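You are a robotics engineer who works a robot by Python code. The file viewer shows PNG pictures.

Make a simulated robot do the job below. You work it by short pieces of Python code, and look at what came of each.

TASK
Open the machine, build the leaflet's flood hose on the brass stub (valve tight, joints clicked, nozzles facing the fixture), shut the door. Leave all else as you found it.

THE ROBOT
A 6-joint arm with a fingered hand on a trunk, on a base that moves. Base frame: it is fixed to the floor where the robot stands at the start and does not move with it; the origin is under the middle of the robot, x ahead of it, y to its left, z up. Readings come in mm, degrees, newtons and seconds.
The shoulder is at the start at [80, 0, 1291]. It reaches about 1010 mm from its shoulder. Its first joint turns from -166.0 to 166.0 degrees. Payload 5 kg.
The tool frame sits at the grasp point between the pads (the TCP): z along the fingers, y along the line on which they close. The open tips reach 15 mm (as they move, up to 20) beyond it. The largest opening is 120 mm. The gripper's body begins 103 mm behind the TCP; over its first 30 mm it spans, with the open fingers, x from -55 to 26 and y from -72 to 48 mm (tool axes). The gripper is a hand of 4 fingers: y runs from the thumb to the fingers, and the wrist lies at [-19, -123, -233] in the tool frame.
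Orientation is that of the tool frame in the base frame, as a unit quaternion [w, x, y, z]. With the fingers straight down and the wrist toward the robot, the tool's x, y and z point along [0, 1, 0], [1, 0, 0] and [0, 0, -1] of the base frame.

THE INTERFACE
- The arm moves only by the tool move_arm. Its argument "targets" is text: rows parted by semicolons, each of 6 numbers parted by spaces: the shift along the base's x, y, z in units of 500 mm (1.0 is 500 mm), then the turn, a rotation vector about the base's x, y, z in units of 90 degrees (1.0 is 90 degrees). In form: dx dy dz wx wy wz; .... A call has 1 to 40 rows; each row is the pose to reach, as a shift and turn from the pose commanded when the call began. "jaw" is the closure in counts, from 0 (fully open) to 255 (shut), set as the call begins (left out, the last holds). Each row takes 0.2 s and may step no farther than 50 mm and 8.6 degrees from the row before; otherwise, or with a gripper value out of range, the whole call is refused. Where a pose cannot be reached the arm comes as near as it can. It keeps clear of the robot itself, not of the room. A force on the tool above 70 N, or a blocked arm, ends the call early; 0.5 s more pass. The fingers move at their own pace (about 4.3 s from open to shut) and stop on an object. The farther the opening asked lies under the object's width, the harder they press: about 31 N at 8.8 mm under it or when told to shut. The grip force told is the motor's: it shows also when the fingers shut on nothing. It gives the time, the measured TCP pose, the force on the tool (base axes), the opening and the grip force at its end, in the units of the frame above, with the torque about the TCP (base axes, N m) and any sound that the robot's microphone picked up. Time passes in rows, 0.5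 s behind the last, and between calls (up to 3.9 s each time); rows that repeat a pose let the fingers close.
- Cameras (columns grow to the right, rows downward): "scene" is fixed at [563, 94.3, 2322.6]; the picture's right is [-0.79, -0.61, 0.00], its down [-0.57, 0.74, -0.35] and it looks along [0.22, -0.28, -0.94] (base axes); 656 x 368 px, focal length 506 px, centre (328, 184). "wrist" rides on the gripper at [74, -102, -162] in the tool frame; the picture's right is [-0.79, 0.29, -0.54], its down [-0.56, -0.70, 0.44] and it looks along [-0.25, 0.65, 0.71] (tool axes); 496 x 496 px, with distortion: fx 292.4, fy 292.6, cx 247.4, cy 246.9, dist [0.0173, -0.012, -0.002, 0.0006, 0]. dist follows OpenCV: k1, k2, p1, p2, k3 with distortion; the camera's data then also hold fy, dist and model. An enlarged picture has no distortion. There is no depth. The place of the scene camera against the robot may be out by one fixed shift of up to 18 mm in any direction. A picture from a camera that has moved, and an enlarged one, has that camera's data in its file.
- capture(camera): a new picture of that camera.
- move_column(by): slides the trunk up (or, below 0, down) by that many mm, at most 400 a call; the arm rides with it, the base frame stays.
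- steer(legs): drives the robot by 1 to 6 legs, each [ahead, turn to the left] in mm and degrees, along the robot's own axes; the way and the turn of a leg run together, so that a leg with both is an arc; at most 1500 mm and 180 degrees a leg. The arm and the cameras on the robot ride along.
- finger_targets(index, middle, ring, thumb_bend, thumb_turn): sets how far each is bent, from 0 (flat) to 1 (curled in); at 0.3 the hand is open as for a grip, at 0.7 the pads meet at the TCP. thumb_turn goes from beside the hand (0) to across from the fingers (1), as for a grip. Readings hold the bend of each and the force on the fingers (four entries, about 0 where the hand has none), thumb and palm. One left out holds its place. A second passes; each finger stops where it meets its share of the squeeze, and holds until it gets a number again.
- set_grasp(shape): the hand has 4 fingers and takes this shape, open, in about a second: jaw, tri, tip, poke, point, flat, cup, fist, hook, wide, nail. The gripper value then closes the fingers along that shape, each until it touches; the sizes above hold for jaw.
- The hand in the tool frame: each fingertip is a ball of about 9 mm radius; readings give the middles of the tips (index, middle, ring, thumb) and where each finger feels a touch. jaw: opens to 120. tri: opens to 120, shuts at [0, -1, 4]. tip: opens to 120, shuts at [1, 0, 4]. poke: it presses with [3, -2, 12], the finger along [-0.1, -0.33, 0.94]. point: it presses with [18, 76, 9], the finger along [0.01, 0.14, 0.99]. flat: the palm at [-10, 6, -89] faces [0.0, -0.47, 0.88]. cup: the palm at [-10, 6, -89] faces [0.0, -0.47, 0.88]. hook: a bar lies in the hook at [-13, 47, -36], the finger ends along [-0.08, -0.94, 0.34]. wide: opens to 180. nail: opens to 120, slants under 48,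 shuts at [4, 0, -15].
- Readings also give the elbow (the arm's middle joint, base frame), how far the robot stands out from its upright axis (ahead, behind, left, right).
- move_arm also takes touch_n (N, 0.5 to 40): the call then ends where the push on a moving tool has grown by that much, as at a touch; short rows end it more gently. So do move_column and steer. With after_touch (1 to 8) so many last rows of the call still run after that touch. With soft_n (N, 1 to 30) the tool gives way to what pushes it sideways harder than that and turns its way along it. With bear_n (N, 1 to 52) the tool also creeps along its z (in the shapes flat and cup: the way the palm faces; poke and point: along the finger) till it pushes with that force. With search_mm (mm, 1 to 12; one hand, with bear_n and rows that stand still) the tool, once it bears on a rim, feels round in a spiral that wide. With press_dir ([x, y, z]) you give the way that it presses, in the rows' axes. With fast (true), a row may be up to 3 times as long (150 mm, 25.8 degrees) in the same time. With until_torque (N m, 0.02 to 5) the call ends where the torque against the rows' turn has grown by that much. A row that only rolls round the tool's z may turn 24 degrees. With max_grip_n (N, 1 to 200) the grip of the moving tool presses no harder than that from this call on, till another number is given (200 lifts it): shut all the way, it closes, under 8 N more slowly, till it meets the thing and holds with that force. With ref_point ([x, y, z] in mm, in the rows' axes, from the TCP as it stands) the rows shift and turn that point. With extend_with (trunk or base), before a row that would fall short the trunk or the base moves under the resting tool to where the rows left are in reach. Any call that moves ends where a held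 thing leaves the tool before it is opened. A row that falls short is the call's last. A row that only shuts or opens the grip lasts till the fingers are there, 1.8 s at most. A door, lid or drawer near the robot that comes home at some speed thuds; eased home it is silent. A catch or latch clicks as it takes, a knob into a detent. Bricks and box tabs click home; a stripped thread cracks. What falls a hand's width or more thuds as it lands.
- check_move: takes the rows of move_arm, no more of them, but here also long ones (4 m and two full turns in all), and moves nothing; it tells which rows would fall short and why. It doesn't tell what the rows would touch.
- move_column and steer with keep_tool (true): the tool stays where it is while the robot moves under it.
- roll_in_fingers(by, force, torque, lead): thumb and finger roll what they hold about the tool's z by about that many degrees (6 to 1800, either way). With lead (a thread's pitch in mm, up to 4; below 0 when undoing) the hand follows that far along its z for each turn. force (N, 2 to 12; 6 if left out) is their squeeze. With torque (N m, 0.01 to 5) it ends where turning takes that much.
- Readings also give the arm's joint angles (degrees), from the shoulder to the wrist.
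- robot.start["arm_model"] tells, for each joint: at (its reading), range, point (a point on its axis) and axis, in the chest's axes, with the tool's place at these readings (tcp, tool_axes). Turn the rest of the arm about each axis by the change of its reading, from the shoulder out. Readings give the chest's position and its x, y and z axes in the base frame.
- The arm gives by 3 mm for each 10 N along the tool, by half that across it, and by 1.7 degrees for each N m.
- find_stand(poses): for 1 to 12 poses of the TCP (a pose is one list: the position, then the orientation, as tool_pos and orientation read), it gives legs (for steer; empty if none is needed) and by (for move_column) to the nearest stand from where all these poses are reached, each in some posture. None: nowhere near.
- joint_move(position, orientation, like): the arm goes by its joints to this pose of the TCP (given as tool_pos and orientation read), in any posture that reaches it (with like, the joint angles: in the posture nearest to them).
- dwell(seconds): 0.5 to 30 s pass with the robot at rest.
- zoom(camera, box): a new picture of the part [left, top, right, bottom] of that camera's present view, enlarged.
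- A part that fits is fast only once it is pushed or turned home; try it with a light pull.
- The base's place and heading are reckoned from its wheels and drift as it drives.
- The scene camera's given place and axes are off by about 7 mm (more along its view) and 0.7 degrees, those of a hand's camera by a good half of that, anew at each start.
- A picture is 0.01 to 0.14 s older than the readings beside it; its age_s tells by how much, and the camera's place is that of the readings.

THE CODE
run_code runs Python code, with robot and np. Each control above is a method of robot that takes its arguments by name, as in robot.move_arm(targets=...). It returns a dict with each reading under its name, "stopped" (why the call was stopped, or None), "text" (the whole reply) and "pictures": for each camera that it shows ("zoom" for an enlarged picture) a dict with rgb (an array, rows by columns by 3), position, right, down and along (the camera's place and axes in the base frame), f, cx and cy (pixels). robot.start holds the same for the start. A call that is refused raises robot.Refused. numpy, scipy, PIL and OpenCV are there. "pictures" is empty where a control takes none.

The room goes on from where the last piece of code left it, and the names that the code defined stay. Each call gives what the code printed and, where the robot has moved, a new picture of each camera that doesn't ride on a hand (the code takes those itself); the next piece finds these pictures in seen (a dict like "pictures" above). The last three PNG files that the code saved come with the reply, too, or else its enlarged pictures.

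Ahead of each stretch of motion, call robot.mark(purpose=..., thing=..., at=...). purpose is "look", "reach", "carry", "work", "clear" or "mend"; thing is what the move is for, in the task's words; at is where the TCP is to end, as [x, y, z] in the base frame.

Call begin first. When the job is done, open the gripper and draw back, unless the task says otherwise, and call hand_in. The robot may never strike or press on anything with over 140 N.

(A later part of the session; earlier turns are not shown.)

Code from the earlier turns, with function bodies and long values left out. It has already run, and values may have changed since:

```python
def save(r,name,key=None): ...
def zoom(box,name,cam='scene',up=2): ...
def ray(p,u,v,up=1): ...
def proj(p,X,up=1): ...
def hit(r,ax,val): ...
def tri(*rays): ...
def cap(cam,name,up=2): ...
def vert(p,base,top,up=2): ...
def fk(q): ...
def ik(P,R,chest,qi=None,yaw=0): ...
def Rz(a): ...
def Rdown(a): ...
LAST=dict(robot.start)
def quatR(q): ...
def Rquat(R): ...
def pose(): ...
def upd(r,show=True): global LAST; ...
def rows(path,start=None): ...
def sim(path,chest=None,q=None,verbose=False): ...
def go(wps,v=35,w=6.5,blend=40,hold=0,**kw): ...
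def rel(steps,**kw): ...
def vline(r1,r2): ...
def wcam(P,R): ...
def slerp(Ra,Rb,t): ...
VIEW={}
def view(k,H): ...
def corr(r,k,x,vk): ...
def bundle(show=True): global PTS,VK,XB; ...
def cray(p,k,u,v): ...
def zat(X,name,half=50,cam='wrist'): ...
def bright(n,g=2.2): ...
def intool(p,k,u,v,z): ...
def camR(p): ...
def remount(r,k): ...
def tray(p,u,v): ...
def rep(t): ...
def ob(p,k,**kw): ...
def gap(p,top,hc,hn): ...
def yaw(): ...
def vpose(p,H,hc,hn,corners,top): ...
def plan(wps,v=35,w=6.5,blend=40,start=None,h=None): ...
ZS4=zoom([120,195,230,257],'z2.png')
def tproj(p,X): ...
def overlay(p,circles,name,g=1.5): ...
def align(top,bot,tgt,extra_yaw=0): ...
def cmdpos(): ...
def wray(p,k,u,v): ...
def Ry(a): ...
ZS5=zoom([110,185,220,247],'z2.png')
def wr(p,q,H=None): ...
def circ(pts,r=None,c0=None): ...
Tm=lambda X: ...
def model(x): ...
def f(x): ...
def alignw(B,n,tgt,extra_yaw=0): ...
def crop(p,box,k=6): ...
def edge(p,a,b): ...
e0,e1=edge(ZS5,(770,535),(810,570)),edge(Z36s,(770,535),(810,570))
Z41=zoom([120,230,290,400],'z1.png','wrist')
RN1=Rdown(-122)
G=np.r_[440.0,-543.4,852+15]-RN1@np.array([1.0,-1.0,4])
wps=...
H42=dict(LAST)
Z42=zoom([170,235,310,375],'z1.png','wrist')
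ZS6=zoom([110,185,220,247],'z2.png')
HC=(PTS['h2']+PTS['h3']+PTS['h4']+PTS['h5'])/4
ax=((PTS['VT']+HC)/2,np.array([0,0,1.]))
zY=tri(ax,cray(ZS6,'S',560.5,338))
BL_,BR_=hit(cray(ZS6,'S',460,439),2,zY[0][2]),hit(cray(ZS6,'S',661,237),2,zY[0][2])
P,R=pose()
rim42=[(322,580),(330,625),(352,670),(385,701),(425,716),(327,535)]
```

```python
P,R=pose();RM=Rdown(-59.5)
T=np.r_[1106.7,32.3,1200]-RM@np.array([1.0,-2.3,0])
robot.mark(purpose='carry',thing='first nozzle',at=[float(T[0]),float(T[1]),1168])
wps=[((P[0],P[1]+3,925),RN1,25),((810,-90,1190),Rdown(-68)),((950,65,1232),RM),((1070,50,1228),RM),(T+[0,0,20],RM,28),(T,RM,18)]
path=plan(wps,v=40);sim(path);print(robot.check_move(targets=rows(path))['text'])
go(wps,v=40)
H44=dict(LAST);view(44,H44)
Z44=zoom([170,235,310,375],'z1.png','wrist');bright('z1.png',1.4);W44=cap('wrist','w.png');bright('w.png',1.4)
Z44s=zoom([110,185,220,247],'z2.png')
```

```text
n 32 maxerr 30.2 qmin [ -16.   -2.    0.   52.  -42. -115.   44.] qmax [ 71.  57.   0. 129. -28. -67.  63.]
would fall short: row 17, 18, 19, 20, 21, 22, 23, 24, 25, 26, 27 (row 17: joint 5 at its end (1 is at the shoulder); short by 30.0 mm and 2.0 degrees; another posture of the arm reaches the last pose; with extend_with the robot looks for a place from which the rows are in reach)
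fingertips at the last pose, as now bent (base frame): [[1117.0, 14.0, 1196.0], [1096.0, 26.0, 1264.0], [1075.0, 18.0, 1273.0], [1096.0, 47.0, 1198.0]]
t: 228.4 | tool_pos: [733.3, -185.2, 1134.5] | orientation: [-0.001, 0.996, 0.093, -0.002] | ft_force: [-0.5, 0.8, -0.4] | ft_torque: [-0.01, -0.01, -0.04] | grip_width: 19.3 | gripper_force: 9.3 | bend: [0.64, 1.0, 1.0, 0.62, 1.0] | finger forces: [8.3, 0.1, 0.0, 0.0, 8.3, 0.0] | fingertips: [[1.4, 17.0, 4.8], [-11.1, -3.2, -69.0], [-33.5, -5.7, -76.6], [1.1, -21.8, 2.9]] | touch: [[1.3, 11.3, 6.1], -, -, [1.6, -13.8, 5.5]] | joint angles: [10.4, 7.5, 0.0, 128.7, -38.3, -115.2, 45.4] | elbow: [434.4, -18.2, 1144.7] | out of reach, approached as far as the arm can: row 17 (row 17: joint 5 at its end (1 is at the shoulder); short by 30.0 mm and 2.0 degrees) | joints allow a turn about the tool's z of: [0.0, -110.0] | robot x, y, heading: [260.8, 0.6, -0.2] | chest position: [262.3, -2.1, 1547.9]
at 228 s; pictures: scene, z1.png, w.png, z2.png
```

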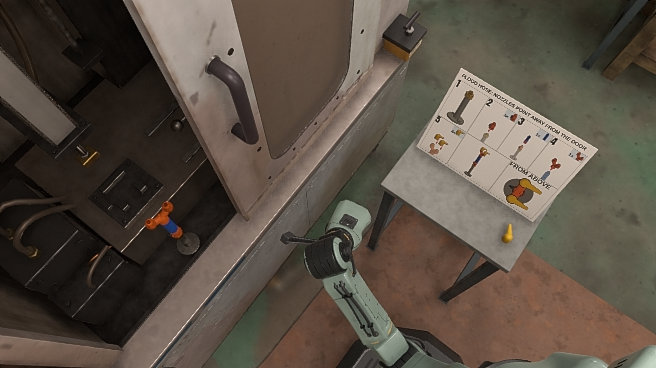

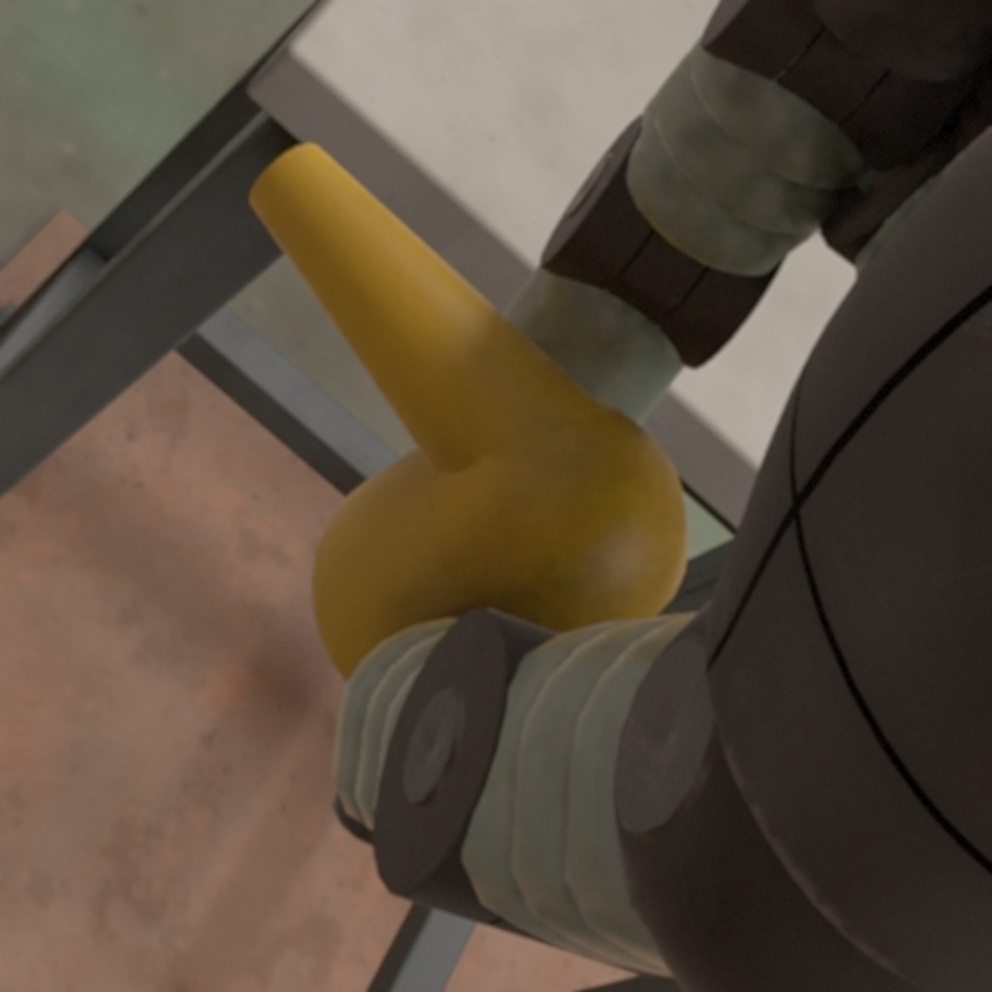

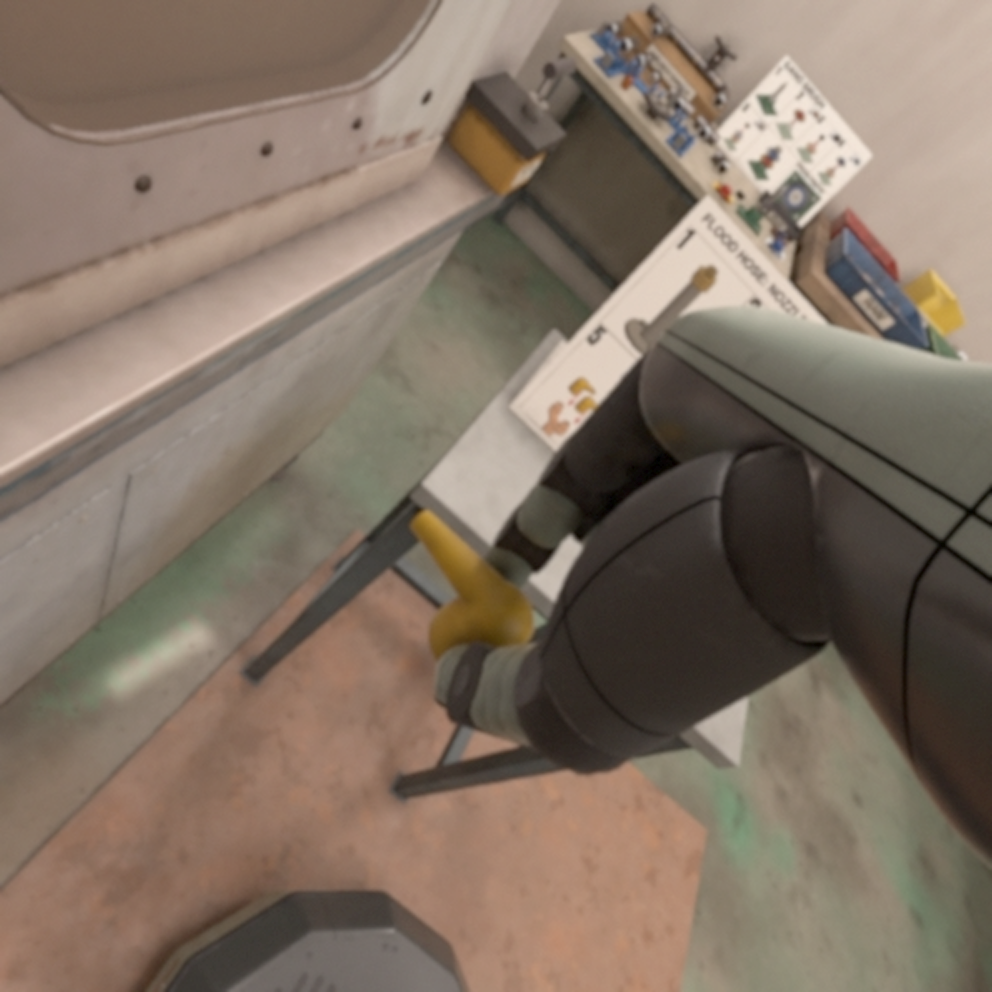

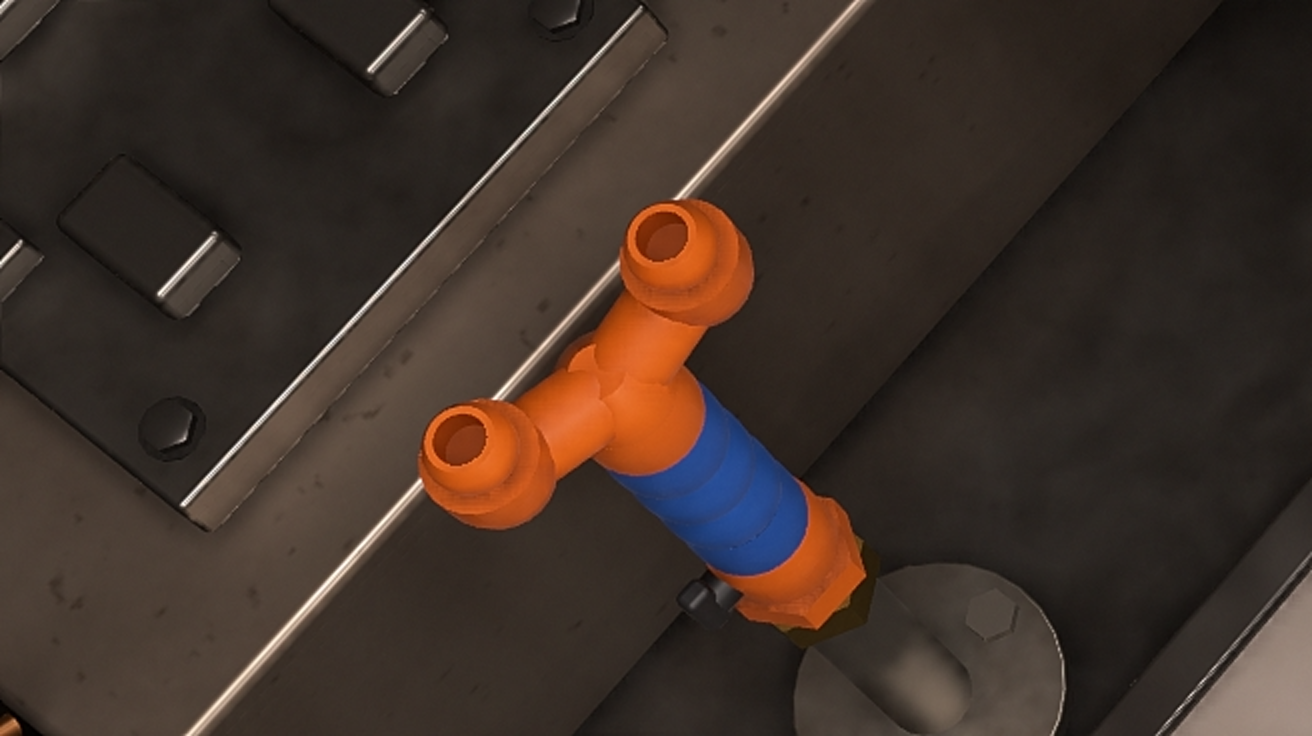

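```python
del VIEW[44]
def go(wps,v=35,w=6.5,blend=40,hold=0,**kw):
    path=plan(wps,v,w,blend);path+=[path[-1]]*hold;t=robot.check_move(targets=rows(path))['text']
    assert 'every row is in reach' in t,t
    return upd(robot.move_arm(targets=rows(path),**kw))
print(cmdpos())
wps=[((830,-60,1135),Rdown(-52)),((950,55,1175),Rdown(-42)),((1040,48,1218),Rdown(-48)),(T+[0,0,18],RM,28),(T,RM,18)]
path=plan(wps,v=40);sim(path,verbose=True);print(robot.check_move(targets=rows(path))['text'])
for yb in (32,88):
    for z in (1155,1200,1218): print(yb,z,ik([1108,yb-2,z],RM,np.array(LAST['chest position']),qi=[-15,55,0,50,-40,-95,62])[:2])
```

```text
[ 732.08 -186.36 1133.98]
[ 739. -178. 1135.] [  10.    8.    0.  128.  -38. -115.   45.] 1.6 elb [ 435.  -18. 1147.] wr [ 694.  -62. 1367.]
[ 755. -157. 1135.] [   7.    9.    0.  128.  -37. -115.   44.] 0.0 elb [ 441.  -14. 1148.] wr [ 702.  -45. 1368.]
[ 777. -128. 1135.] [   3.   10.    0.  126.  -36. -113.   42.] 0.0 elb [ 448.   -8. 1150.] wr [ 712.  -23. 1368.]
[ 799. -100. 1135.] [  -0.   11.    0.  125.  -34. -111.   41.] 0.0 elb [ 457.   -2. 1152.] wr [ 723.   -2. 1368.]
[ 822.  -71. 1136.] [  -3.   13.    0.  122.  -33. -110.   39.] 0.0 elb [ 468.    4. 1156.] wr [ 736.   18. 1369.]
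[ 847.  -44. 1141.] [  -6.   15.    0.  119.  -32. -109.   39.] 0.0 elb [ 487.   12. 1163.] wr [ 754.   39. 1374.]
[ 874.  -18. 1150.] [  -8.   19.    0.  115.  -32. -109.   39.] 0.0 elb [ 510.   22. 1173.] wr [ 778.   61. 1383.]
[ 901.    8. 1159.] [ -11.   23.    0.  111.  -32. -108.   39.] 0.0 elb [ 534.   34. 1185.] wr [ 802.   83. 1392.]
[ 929.   34. 1168.] [ -12.   27.    0.  105.  -32. -107.   40.] 0.0 elb [ 556.   45. 1200.] wr [ 827.  105. 1401.]
[ 959.   49. 1180.] [ -13.   32.    0.   99.  -32. -106.   41.] 0.0 elb [ 582.   55. 1219.] wr [ 856.  119. 1413.]
[ 992.   52. 1195.] [ -13.   37.    0.   92.  -32. -105.   43.] 0.0 elb [ 611.   60. 1243.] wr [ 891.  125. 1428.]
[1026.   48. 1210.] [ -12.   43.    0.   84.  -32. -103.   45.] 0.0 elb [ 639.   63. 1271.] wr [ 928.  126. 1443.]
[1056.   43. 1217.] [ -12.   48.    0.   75.  -33. -101.   50.] 0.0 elb [ 663.   64. 1300.] wr [ 963.  126. 1450.]
[1082.   36. 1218.] [-11.  53.   0.  65. -34. -99.  55.] 0.0 elb [ 683.   65. 1329.] wr [ 996.  126. 1451.]
[1101.   32. 1213.] [-11.  56.   0.  56. -34. -96.  60.] 0.0 elb [ 696.   65. 1352.] wr [1020.  126. 1446.]
[1107.   30. 1205.] [-11.  58.   0.  52. -35. -94.  63.] 0.0 elb [ 700.   65. 1359.] wr [1028.  126. 1438.]
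[1107.   30. 1200.] [-11.  57.   0.  52. -35. -94.  63.] 0.0 elb [ 700.   65. 1358.] wr [1028.  126. 1433.]
n 17 maxerr 1.6 qmin [ -13.    8.    0.   52.  -38. -115.   39.] qmax [ 10.  58.   0. 128. -32. -94.  63.]
every row is in reach
fingertips at the last pose, as now bent (base frame): [[1116.0, 15.0, 1194.0], [1095.0, 26.0, 1268.0], [1074.0, 17.0, 1276.0], [1096.0, 48.0, 1196.0]]
32 1155 (array([-10.58,  55.86,   0.  ,  47.26, -34.47, -88.95,  66.31]), 2.1266184645183942e-13)
32 1200 (array([-10.58,  57.58,   0.  ,  51.35, -34.54, -93.73,  63.02]), 4.4095530492536813e-13)
32 1218 (array([-10.58,  58.49,   0.  ,  52.53, -34.64, -95.46,  61.83]), 4.209043365883019e-13)
88 1155 (array([-15.02,  59.13,   0.  ,  40.5 , -35.46, -88.58,  71.88]), 4.696752140308455e-13)
88 1200 (array([-15.02,  60.45,   0.  ,  45.31, -35.53, -93.58,  68.31]), 3.789129998490676e-12)
88 1218 (array([-15.02,  61.26,   0.  ,  46.67, -35.63, -95.34,  67.05]), 4.135537894947318e-12)
at 228 s; pictures: scene
```

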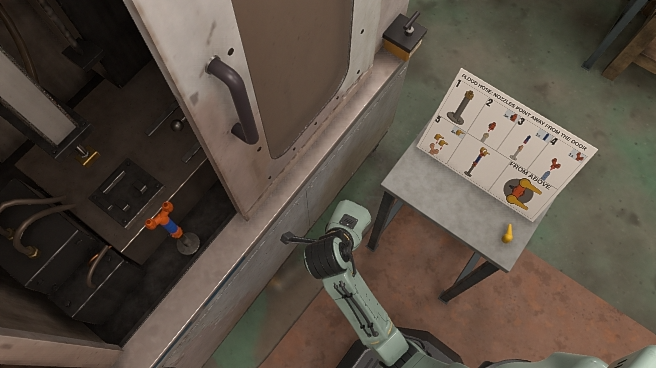

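```python
robot.mark(purpose='carry',thing='first nozzle',at=[float(T[0]),float(T[1]),1168])
go(wps,v=40)
H44=dict(LAST);view(44,H44)
Z44=zoom([170,235,310,375],'z1.png','wrist');bright('z1.png',1.4);Z44b=zoom([95,275,275,455],'z3.png','wrist');bright('z3.png',1.4)
Z44s=zoom([110,185,220,247],'z2.png')
```

```text
t: 232.1 | tool_pos: [1106.1, 28.3, 1198.1] | orientation: [0.002, 0.965, 0.262, 0.003] | ft_force: [0.5, 0.0, 0.5] | ft_torque: [0.0, -0.03, 0.03] | grip_width: 19.4 | gripper_force: 8.5 | bend: [0.64, 1.0, 1.0, 0.62, 1.0] | finger forces: [8.3, 0.0, 0.0, 0.0, 8.4, 0.0] | fingertips: [[1.4, 17.0, 4.8], [-11.1, -3.2, -69.0], [-32.3, -4.3, -78.4], [-0.2, -21.6, 3.1]] | touch: [[0.9, 11.0, 6.1], -, -, [0.1, -14.6, 3.8]] | joint angles: [-10.7, 56.4, 0.0, 53.1, -34.6, -93.7, 62.8] | elbow: [696.1, 63.9, 1352.9] | joints allow a turn about the tool's z of: [20.0, -120.0] | robot x, y, heading: [260.8, 0.6, -0.2] | chest position: [263.4, -1.9, 1549.2]
at 232 s; pictures: scene, z1.png, z3.png, z2.png
```

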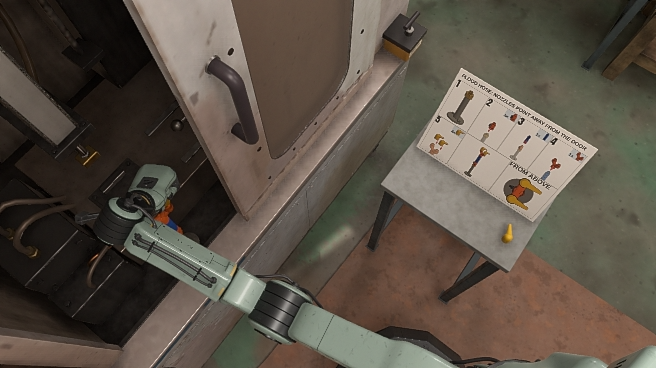

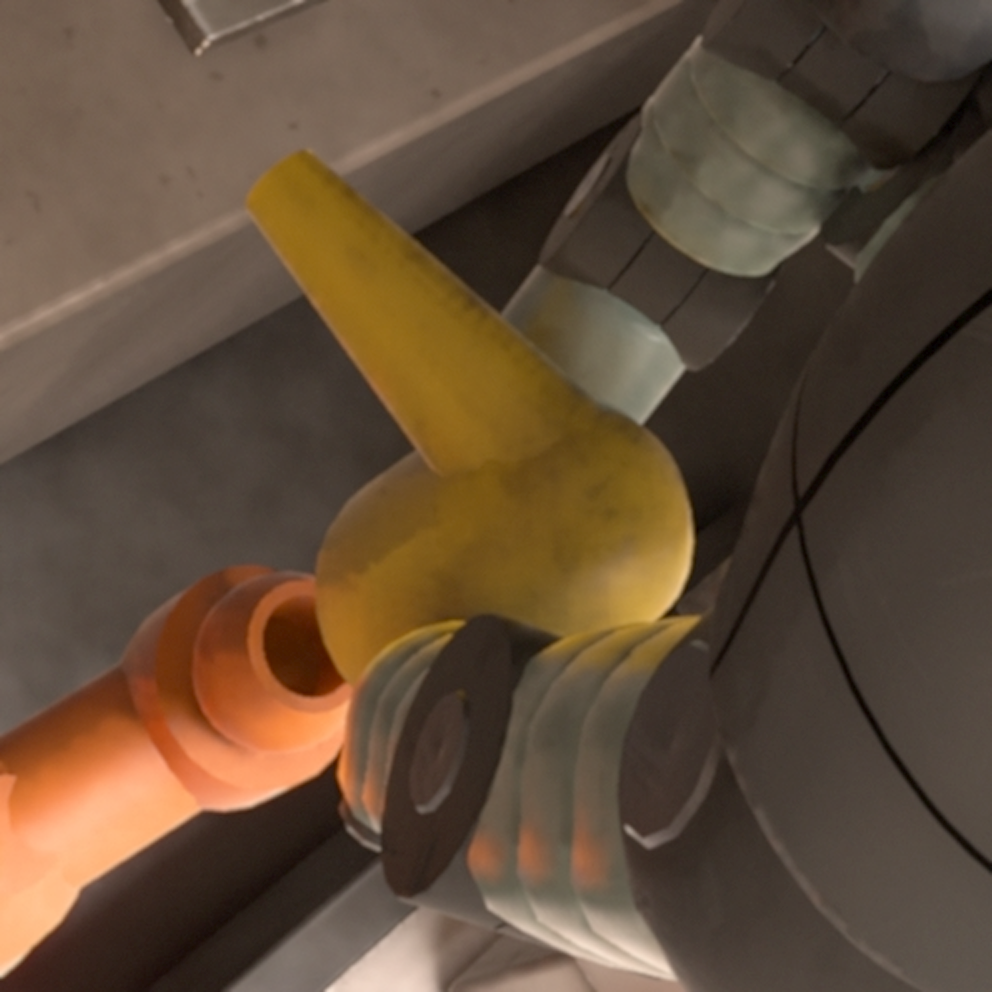

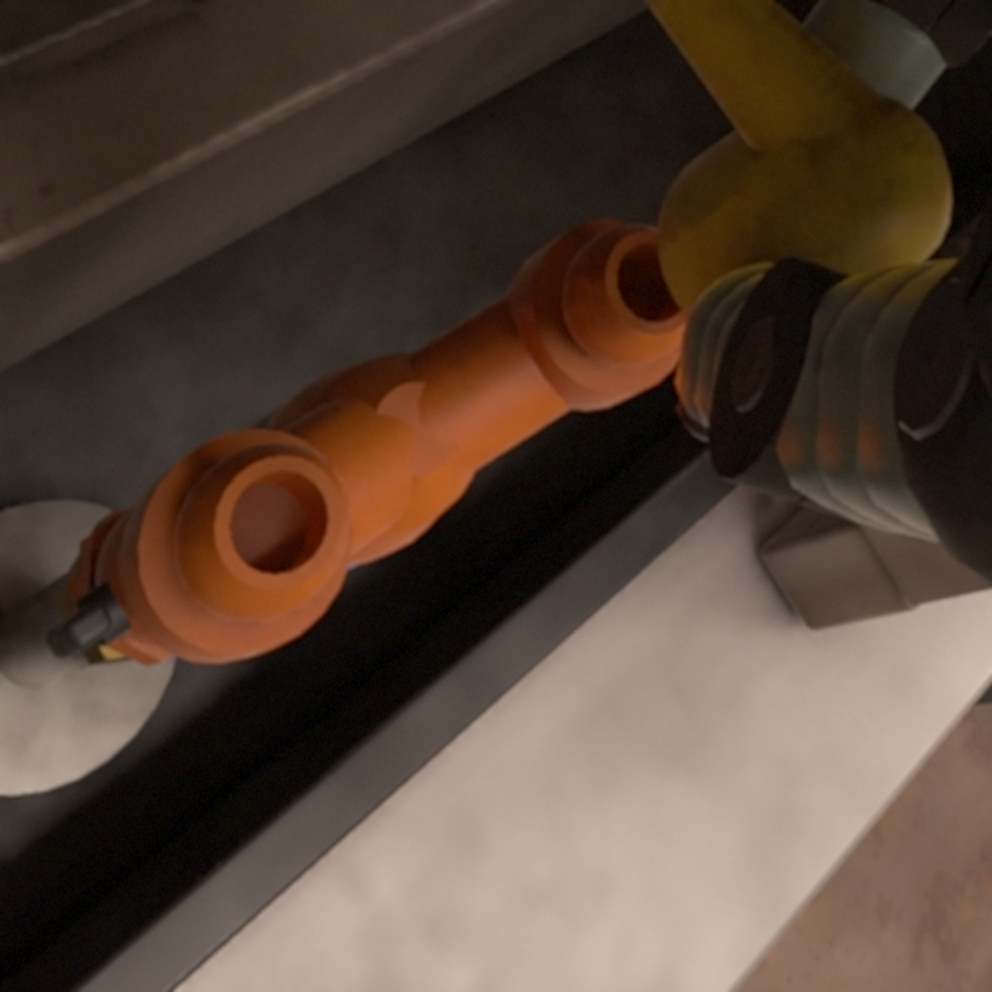

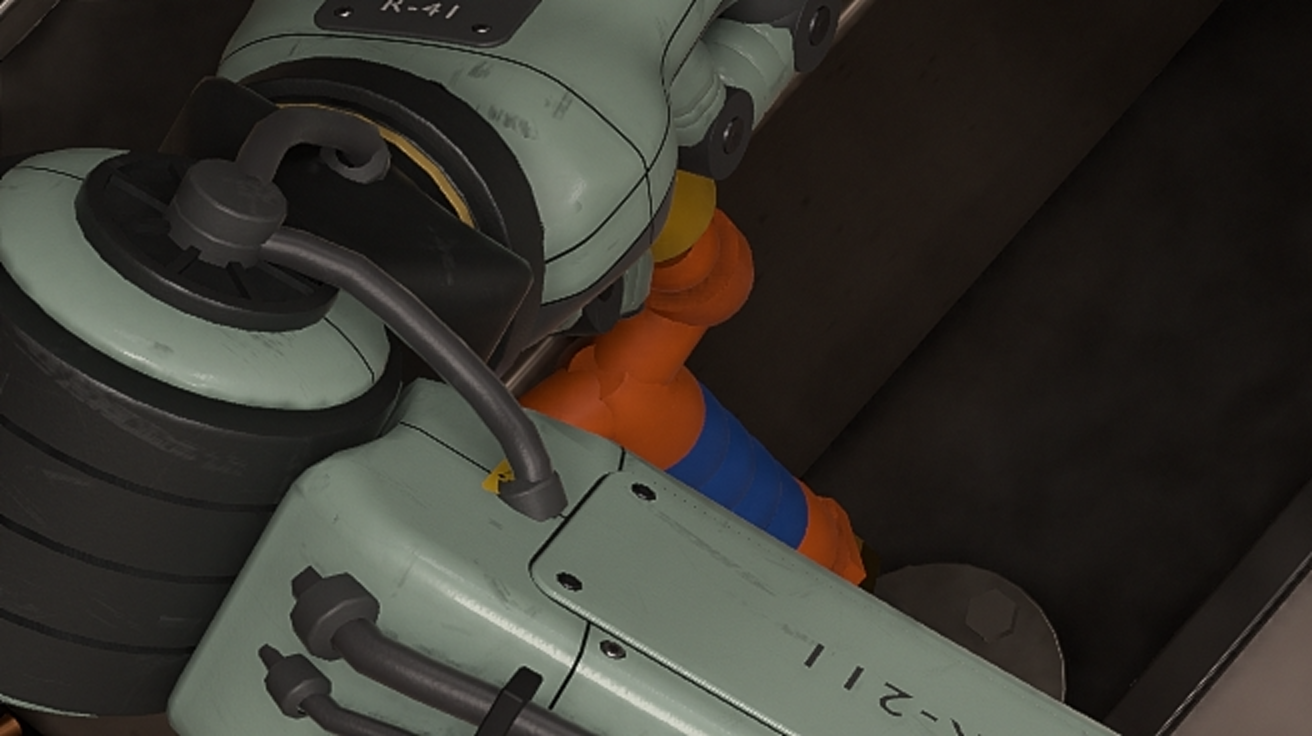

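```python
P,R=pose()
hole=[(262,640),(270,612),(292,597),(272,673),(292,691),(315,697),(337,689)]
for z in (1159,1161,1163):
    cb=circ([hit(wr(Z44,q),2,z) for q in hole],None,(1107,32))[0];l=hit(wr(Z44b,(279,523)),2,z);print(z,cb,l,np.linalg.norm(l[:2]-cb[:2]))
cb=circ([hit(wr(Z44,q),2,1161) for q in hole],None,(1107,32))[0]
rimw=[(316,590),(322,635),(343,676),(321,545)];rims=[(717,195),(712,222),(695,245),(675,258),(656,263)]
for z in (1177,1178.5,1180,1181.5):
    a=circ([hit(wr(Z44,q),2,z) for q in rimw],12.6,P)[0][:2];b=circ([hit(cray(Z44s,'S',*q),2,z) for q in rims],12.6,P)[0][:2]
    print(z,'wrist',cb[:2]-a,'scene',BR_[:2]-b,'in tool',R.T@(np.r_[a,z]-P))
tip=hit(wr(Z44,(277,176)),2,1179.7+16.2);a=circ([hit(wr(Z44,q),2,1179.7) for q in rimw],12.6,P)[0][:2];d=tip[:2]-a;print('spout az',np.degrees(np.arctan2(d[1],d[0])))
```

```text
1159 [1107.76   32.8     5.4 ] [1109.69   89.01 1159.  ] 56.246880714220026
1161 [1107.85   33.99    5.34] [1109.76   89.63 1161.  ] 55.672700789977554
1163 [1107.94   35.18    5.29] [1109.83   90.25 1163.  ] 55.098520827376824
1177 wrist [2.6  4.48] scene [1.68 3.37] in tool [-0.22 -1.59 21.09]
1178.5 wrist [2.56 3.57] scene [2.38 3.29] in tool [ 0.28 -2.34 19.59]
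1180 wrist [2.51 2.66] scene [3.08 3.2 ] in tool [ 0.79 -3.1  18.09]
1181.5 wrist [2.47 1.75] scene [3.78 3.12] in tool [ 1.29 -3.85 16.59]
spout az -0.24373077923968944
at 232 s; pictures: none, as the robot has not moved
```

```python
robot.mark(purpose='carry',thing='first nozzle',at=[1108.6,31.6,1169])
rel([(1.5,2,-3),(2.55,3.3,-7),(2.55,3.3,-11),(2.55,3.3,-14)])
H45=dict(LAST)
Z45=zoom([170,235,310,375],'z1.png','wrist');bright('z1.png',1.4);Z45b=zoom([95,275,275,455],'z3.png','wrist');bright('z3.png',1.4)
Z45s=zoom([110,185,220,247],'z2.png');bright('z2.png',1.4)
```

```text
t: 233.3 | tool_pos: [1108.7, 33.2, 1184.8] | orientation: [0.003, 0.965, 0.262, 0.003] | ft_force: [1.4, 0.3, -0.4] | ft_torque: [-0.02, 0.03, -0.02] | grip_width: 19.4 | gripper_force: 9.1 | bend: [0.64, 1.0, 1.0, 0.62, 1.0] | finger forces: [8.3, 0.0, 0.0, 0.0, 8.3, 0.0] | fingertips: [[1.4, 17.0, 4.8], [-11.1, -3.2, -69.0], [-32.3, -4.3, -78.4], [-0.2, -21.6, 3.1]] | touch: [[0.8, 11.3, 5.9], -, -, [-0.5, -14.8, 4.1]] | joint angles: [-11.0, 56.5, 0.0, 50.4, -34.6, -91.7, 64.5] | elbow: [696.1, 66.8, 1352.4] | joints allow a turn about the tool's z of: [20.0, -120.0] | robot x, y, heading: [260.8, 0.6, -0.2] | chest position: [263.6, -1.9, 1549.2]
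at 233 s; pictures: scene, z1.png, z3.png, z2.png
```

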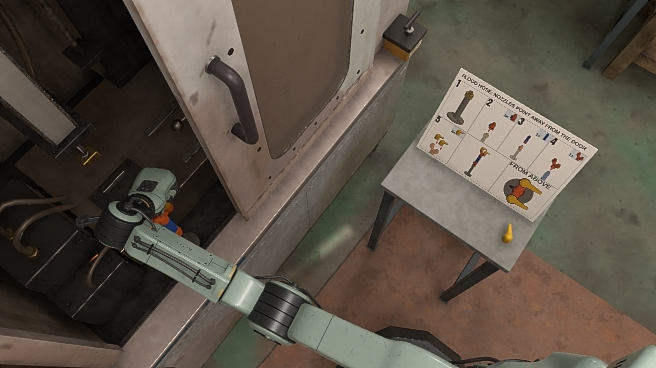

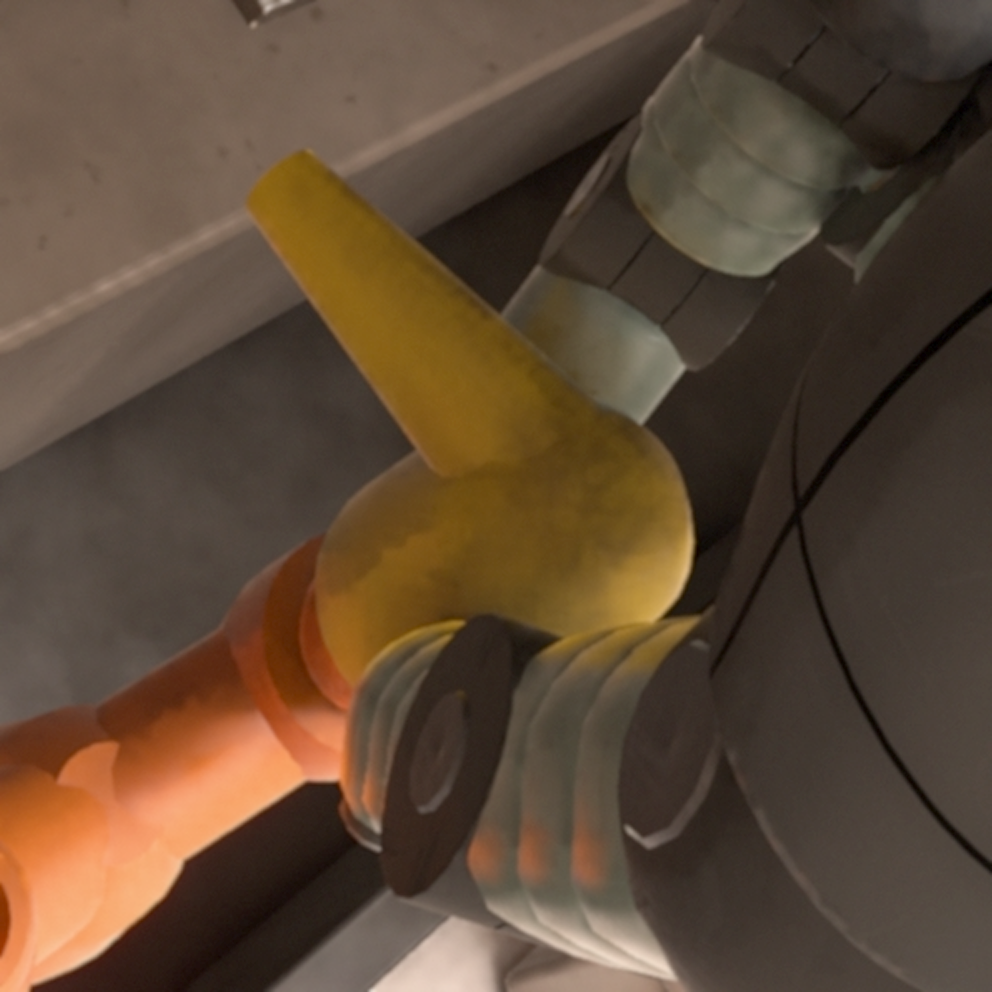

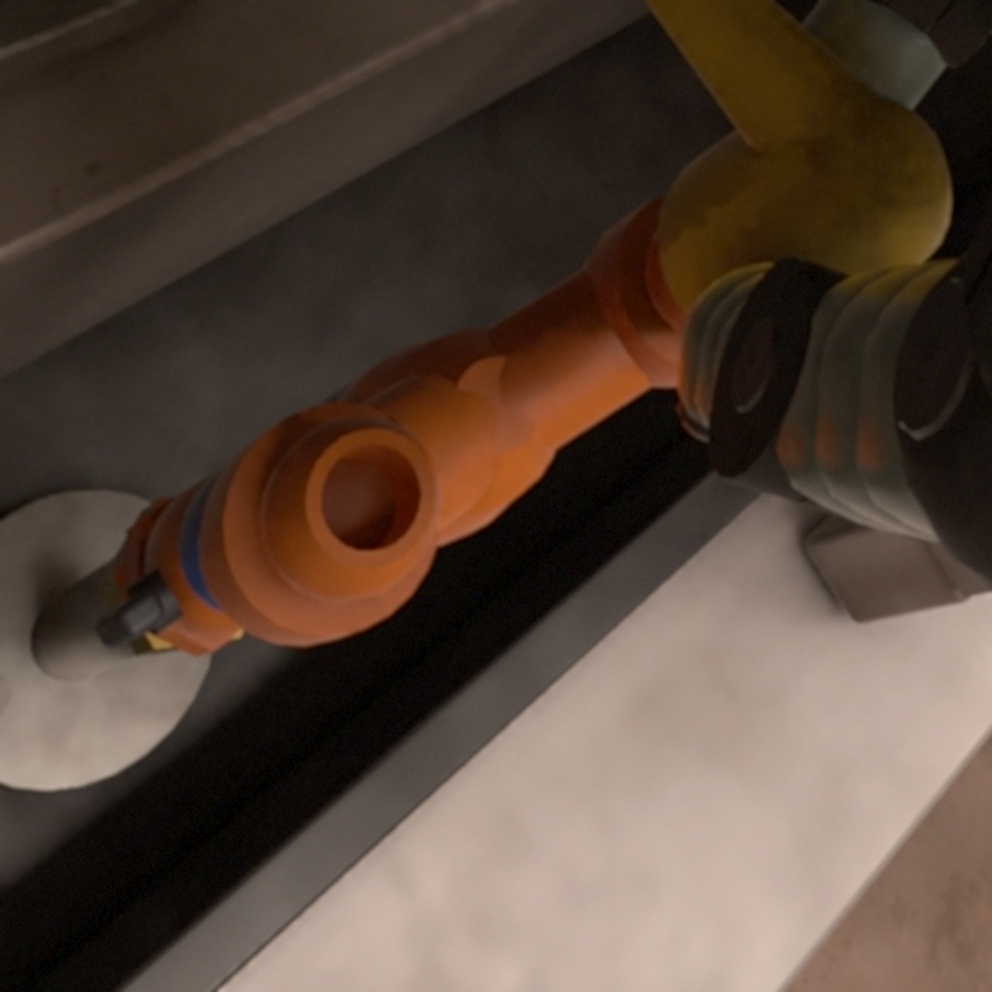

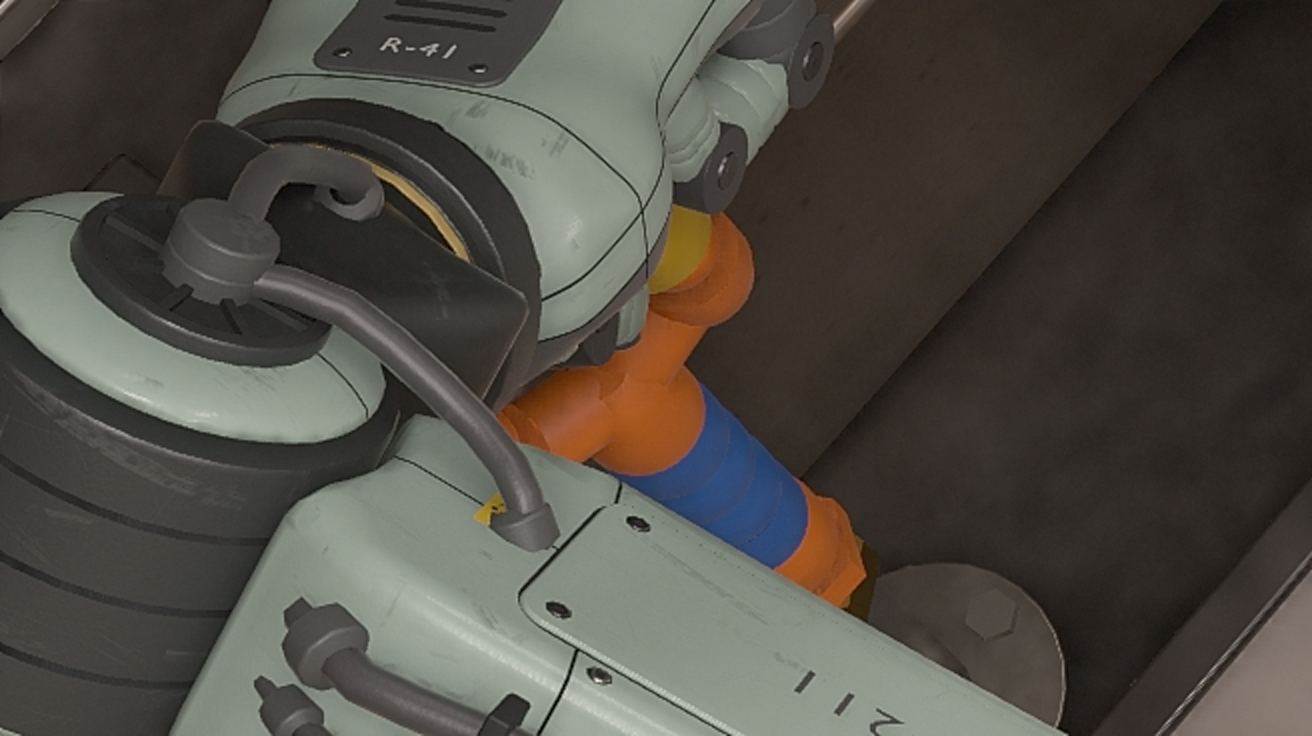

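```python
P,R=pose();NB=np.array([0.45,-2.6,19.1]);nb=P+R@NB
l=hit(wr(Z45b,(371,497)),2,1161);cb2=l[:2]-np.array([1.91,55.64])
rims=[(712,228),(707,254),(690,276),(670,289),(651,294)]
b=circ([hit(cray(Z45s,'S',*q),2,nb[2]) for q in rims],12.6,P)[0][:2]
print(nb,'wrist',cb2-nb[:2],'scene',BR_[:2]-b)
```

```text
[1107.91   35.59 1165.68] wrist [-0.28 -1.84] scene [ 0.28 -1.39]
at 233 s; pictures: none, as the robot has not moved
```

```python
robot.mark(purpose='work',thing='first nozzle',at=[1108.6,31.8,1169])
rel([(0,-min(1.2,0.4*(i+1)),-z) for i,z in enumerate(np.arange(1.5,20,1.4))],touch_n=3)
H46=dict(LAST)
Z46=zoom([170,235,310,375],'z1.png','wrist');bright('z1.png',1.4);Z46b=zoom([95,275,275,455],'z3.png','wrist');bright('z3.png',1.4)
Z46s=zoom([110,185,220,247],'z2.png');bright('z2.png',1.4)
```

```text
t: 236.7 | tool_pos: [1108.1, 31.5, 1168.6] | orientation: [0.001, 0.964, 0.264, 0.004] | ft_force: [0.4, 0.0, 1.0] | ft_torque: [0.02, -0.02, 0.0] | grip_width: 19.8 | gripper_force: 9.0 | bend: [0.64, 1.0, 1.0, 0.62, 1.0] | finger forces: [8.8, 0.0, 0.0, 0.0, 8.6, 0.0] | fingertips: [[1.4, 17.0, 4.8], [-11.1, -3.2, -69.0], [-32.3, -4.3, -78.4], [0.5, -23.1, 3.3]] | touch: [[0.6, 11.0, 5.9], -, -, [1.1, -14.8, 4.3]] | joint angles: [-10.9, 55.8, 0.0, 49.0, -34.6, -90.0, 65.5] | elbow: [694.6, 63.8, 1348.3] | joints allow a turn about the tool's z of: [10.0, -120.0] | robot x, y, heading: [260.8, 0.6, -0.2] | chest position: [263.1, -2.0, 1549.2] | stopped in row 14: the force on the tool changed by as much as was asked; the commanded pose now lies on the row's line, as far along as the tool got
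at 237 s; pictures: scene, z1.png, z3.png, z2.png
```

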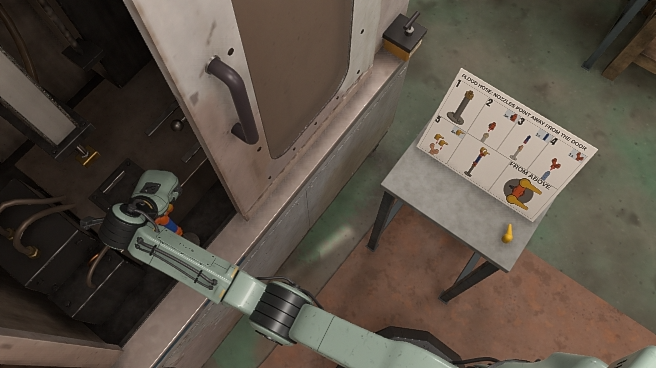

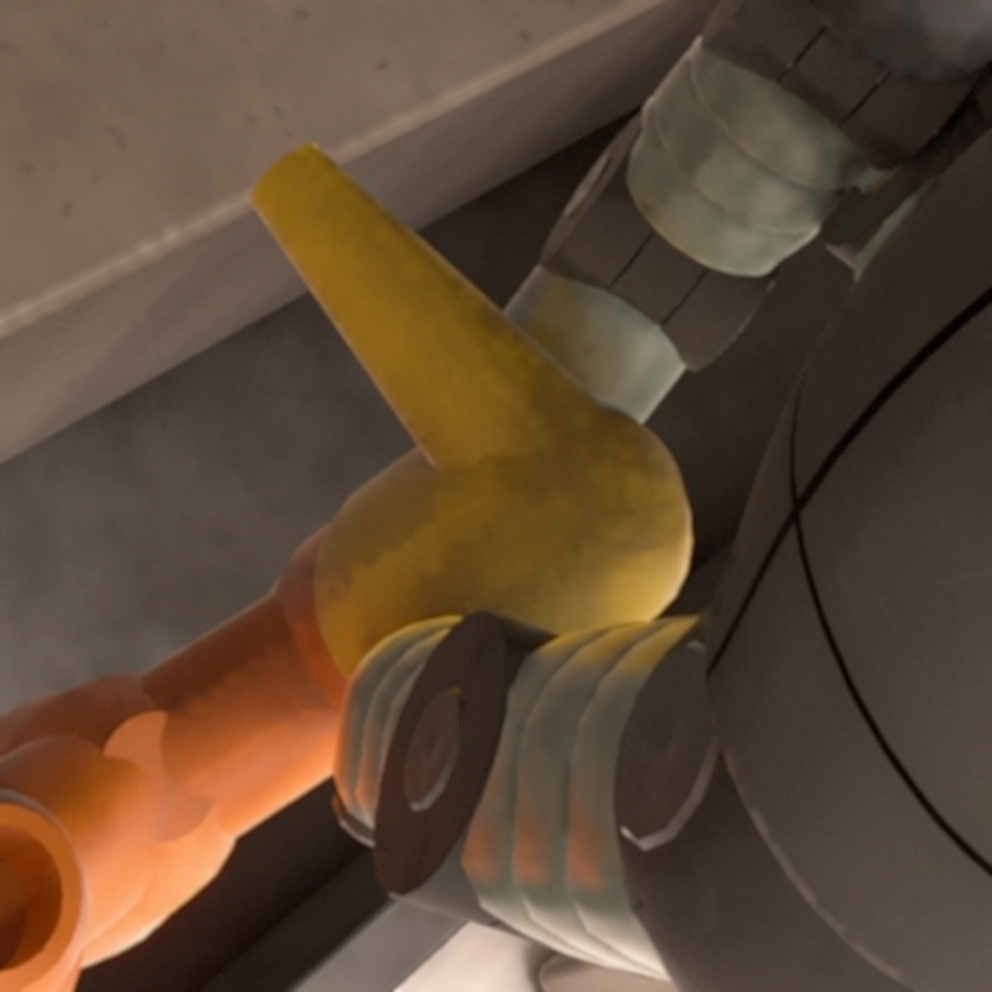

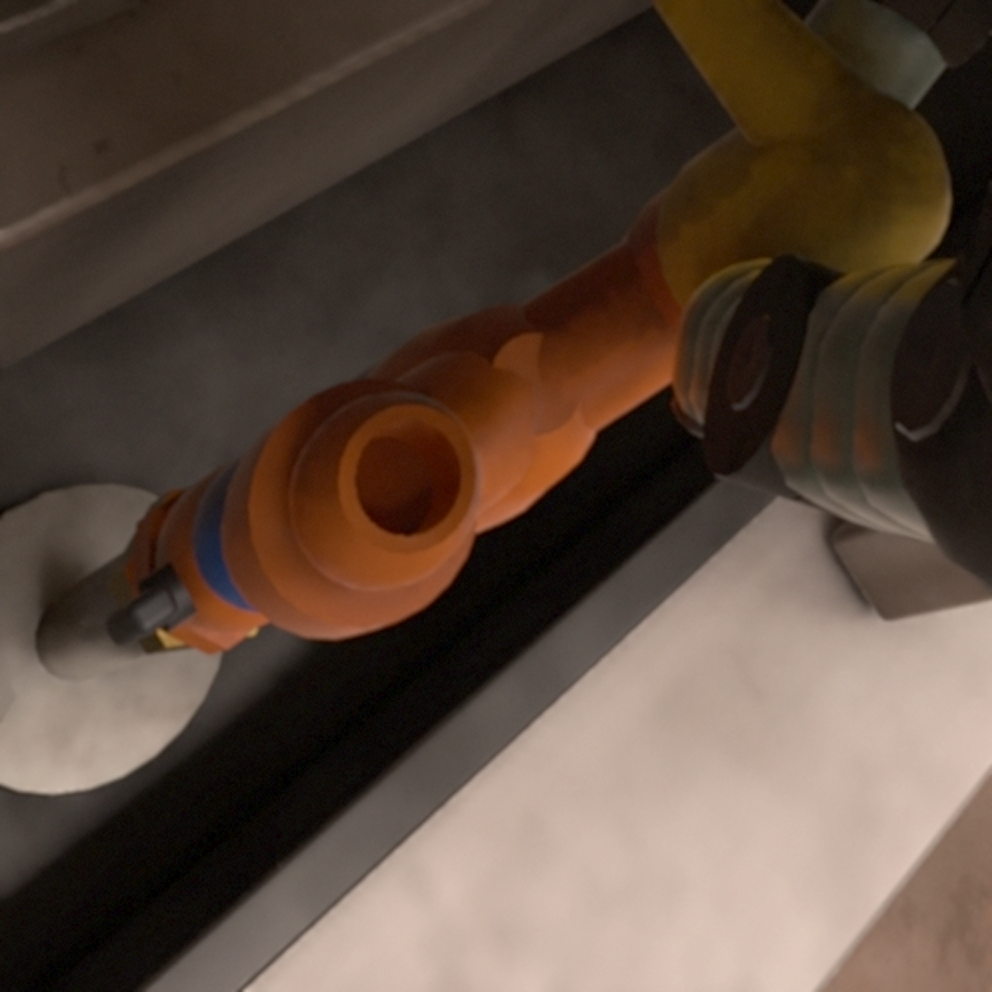

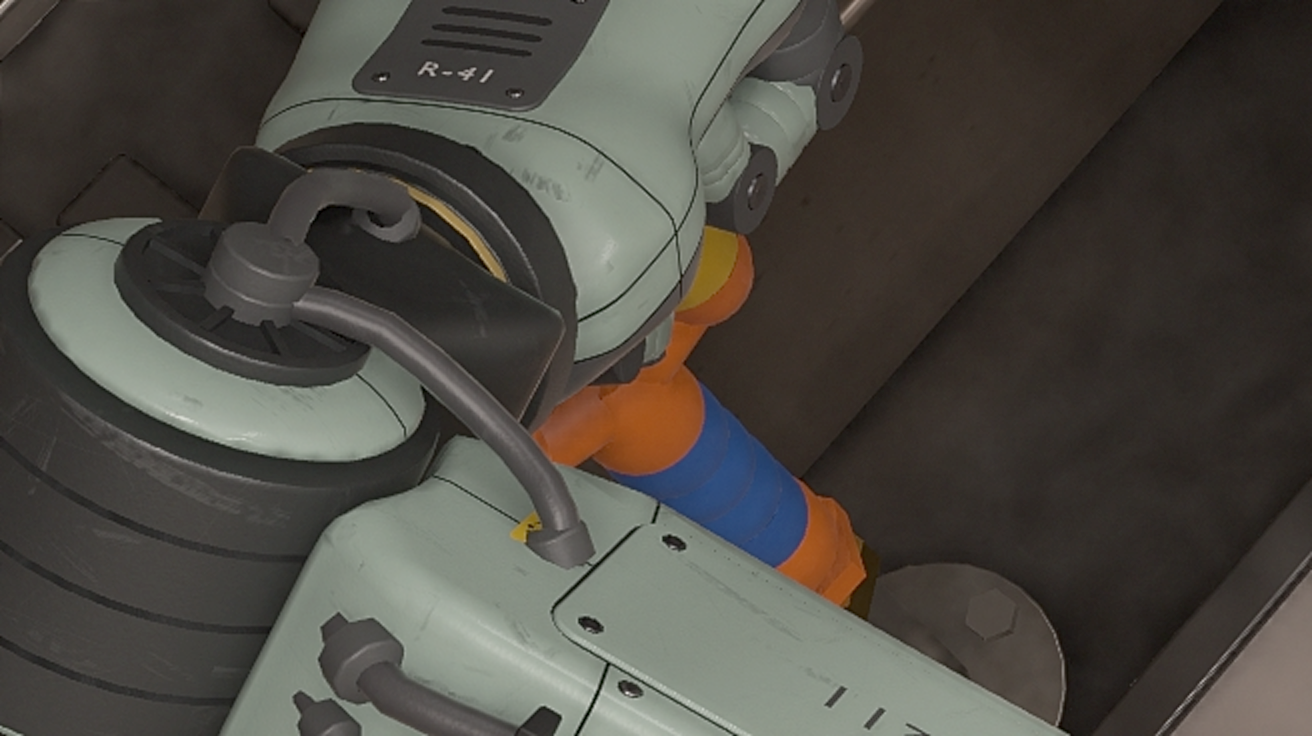

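```python
robot.mark(purpose='work',thing='first nozzle',at=[1108,31.5,1167])
rel([(0,0,0)]*4,bear_n=11,press_dir=[0,0,-1])
H47=dict(LAST)
Z47=zoom([170,235,310,375],'z1.png','wrist');bright('z1.png',1.4)
Z47s=zoom([110,185,220,247],'z2.png');bright('z2.png',1.4)
```

```text
t: 237.9 | tool_pos: [1109.4, 30.0, 1167.2] | orientation: [0.003, 0.965, 0.264, 0.006] | ft_force: [-0.9, -1.7, 8.8] | mean force: [-0.49, -1.02, 6.34] | ft_torque: [-0.03, 0.0, 0.02] | grip_width: 20.3 | gripper_force: 8.9 | bend: [0.64, 1.0, 1.0, 0.62, 1.0] | finger forces: [10.7, 0.0, 0.0, 0.0, 9.8, 0.0] | fingertips: [[1.4, 17.0, 4.8], [-11.1, -3.2, -69.0], [-32.3, -4.3, -78.4], [0.6, -21.2, 2.9]] | touch: [[0.6, 11.0, 6.5], -, -, [1.1, -14.0, 5.1]] | joint angles: [-10.9, 55.7, 0.0, 48.6, -34.7, -89.3, 65.9] | elbow: [694.6, 63.8, 1348.3] | joints allow a turn about the tool's z of: [10.0, -120.0] | robot x, y, heading: [260.8, 0.6, -0.2] | chest position: [261.0, -2.0, 1547.6] | heard: snap, pop
at 238 s; pictures: scene, z1.png, z2.png
```

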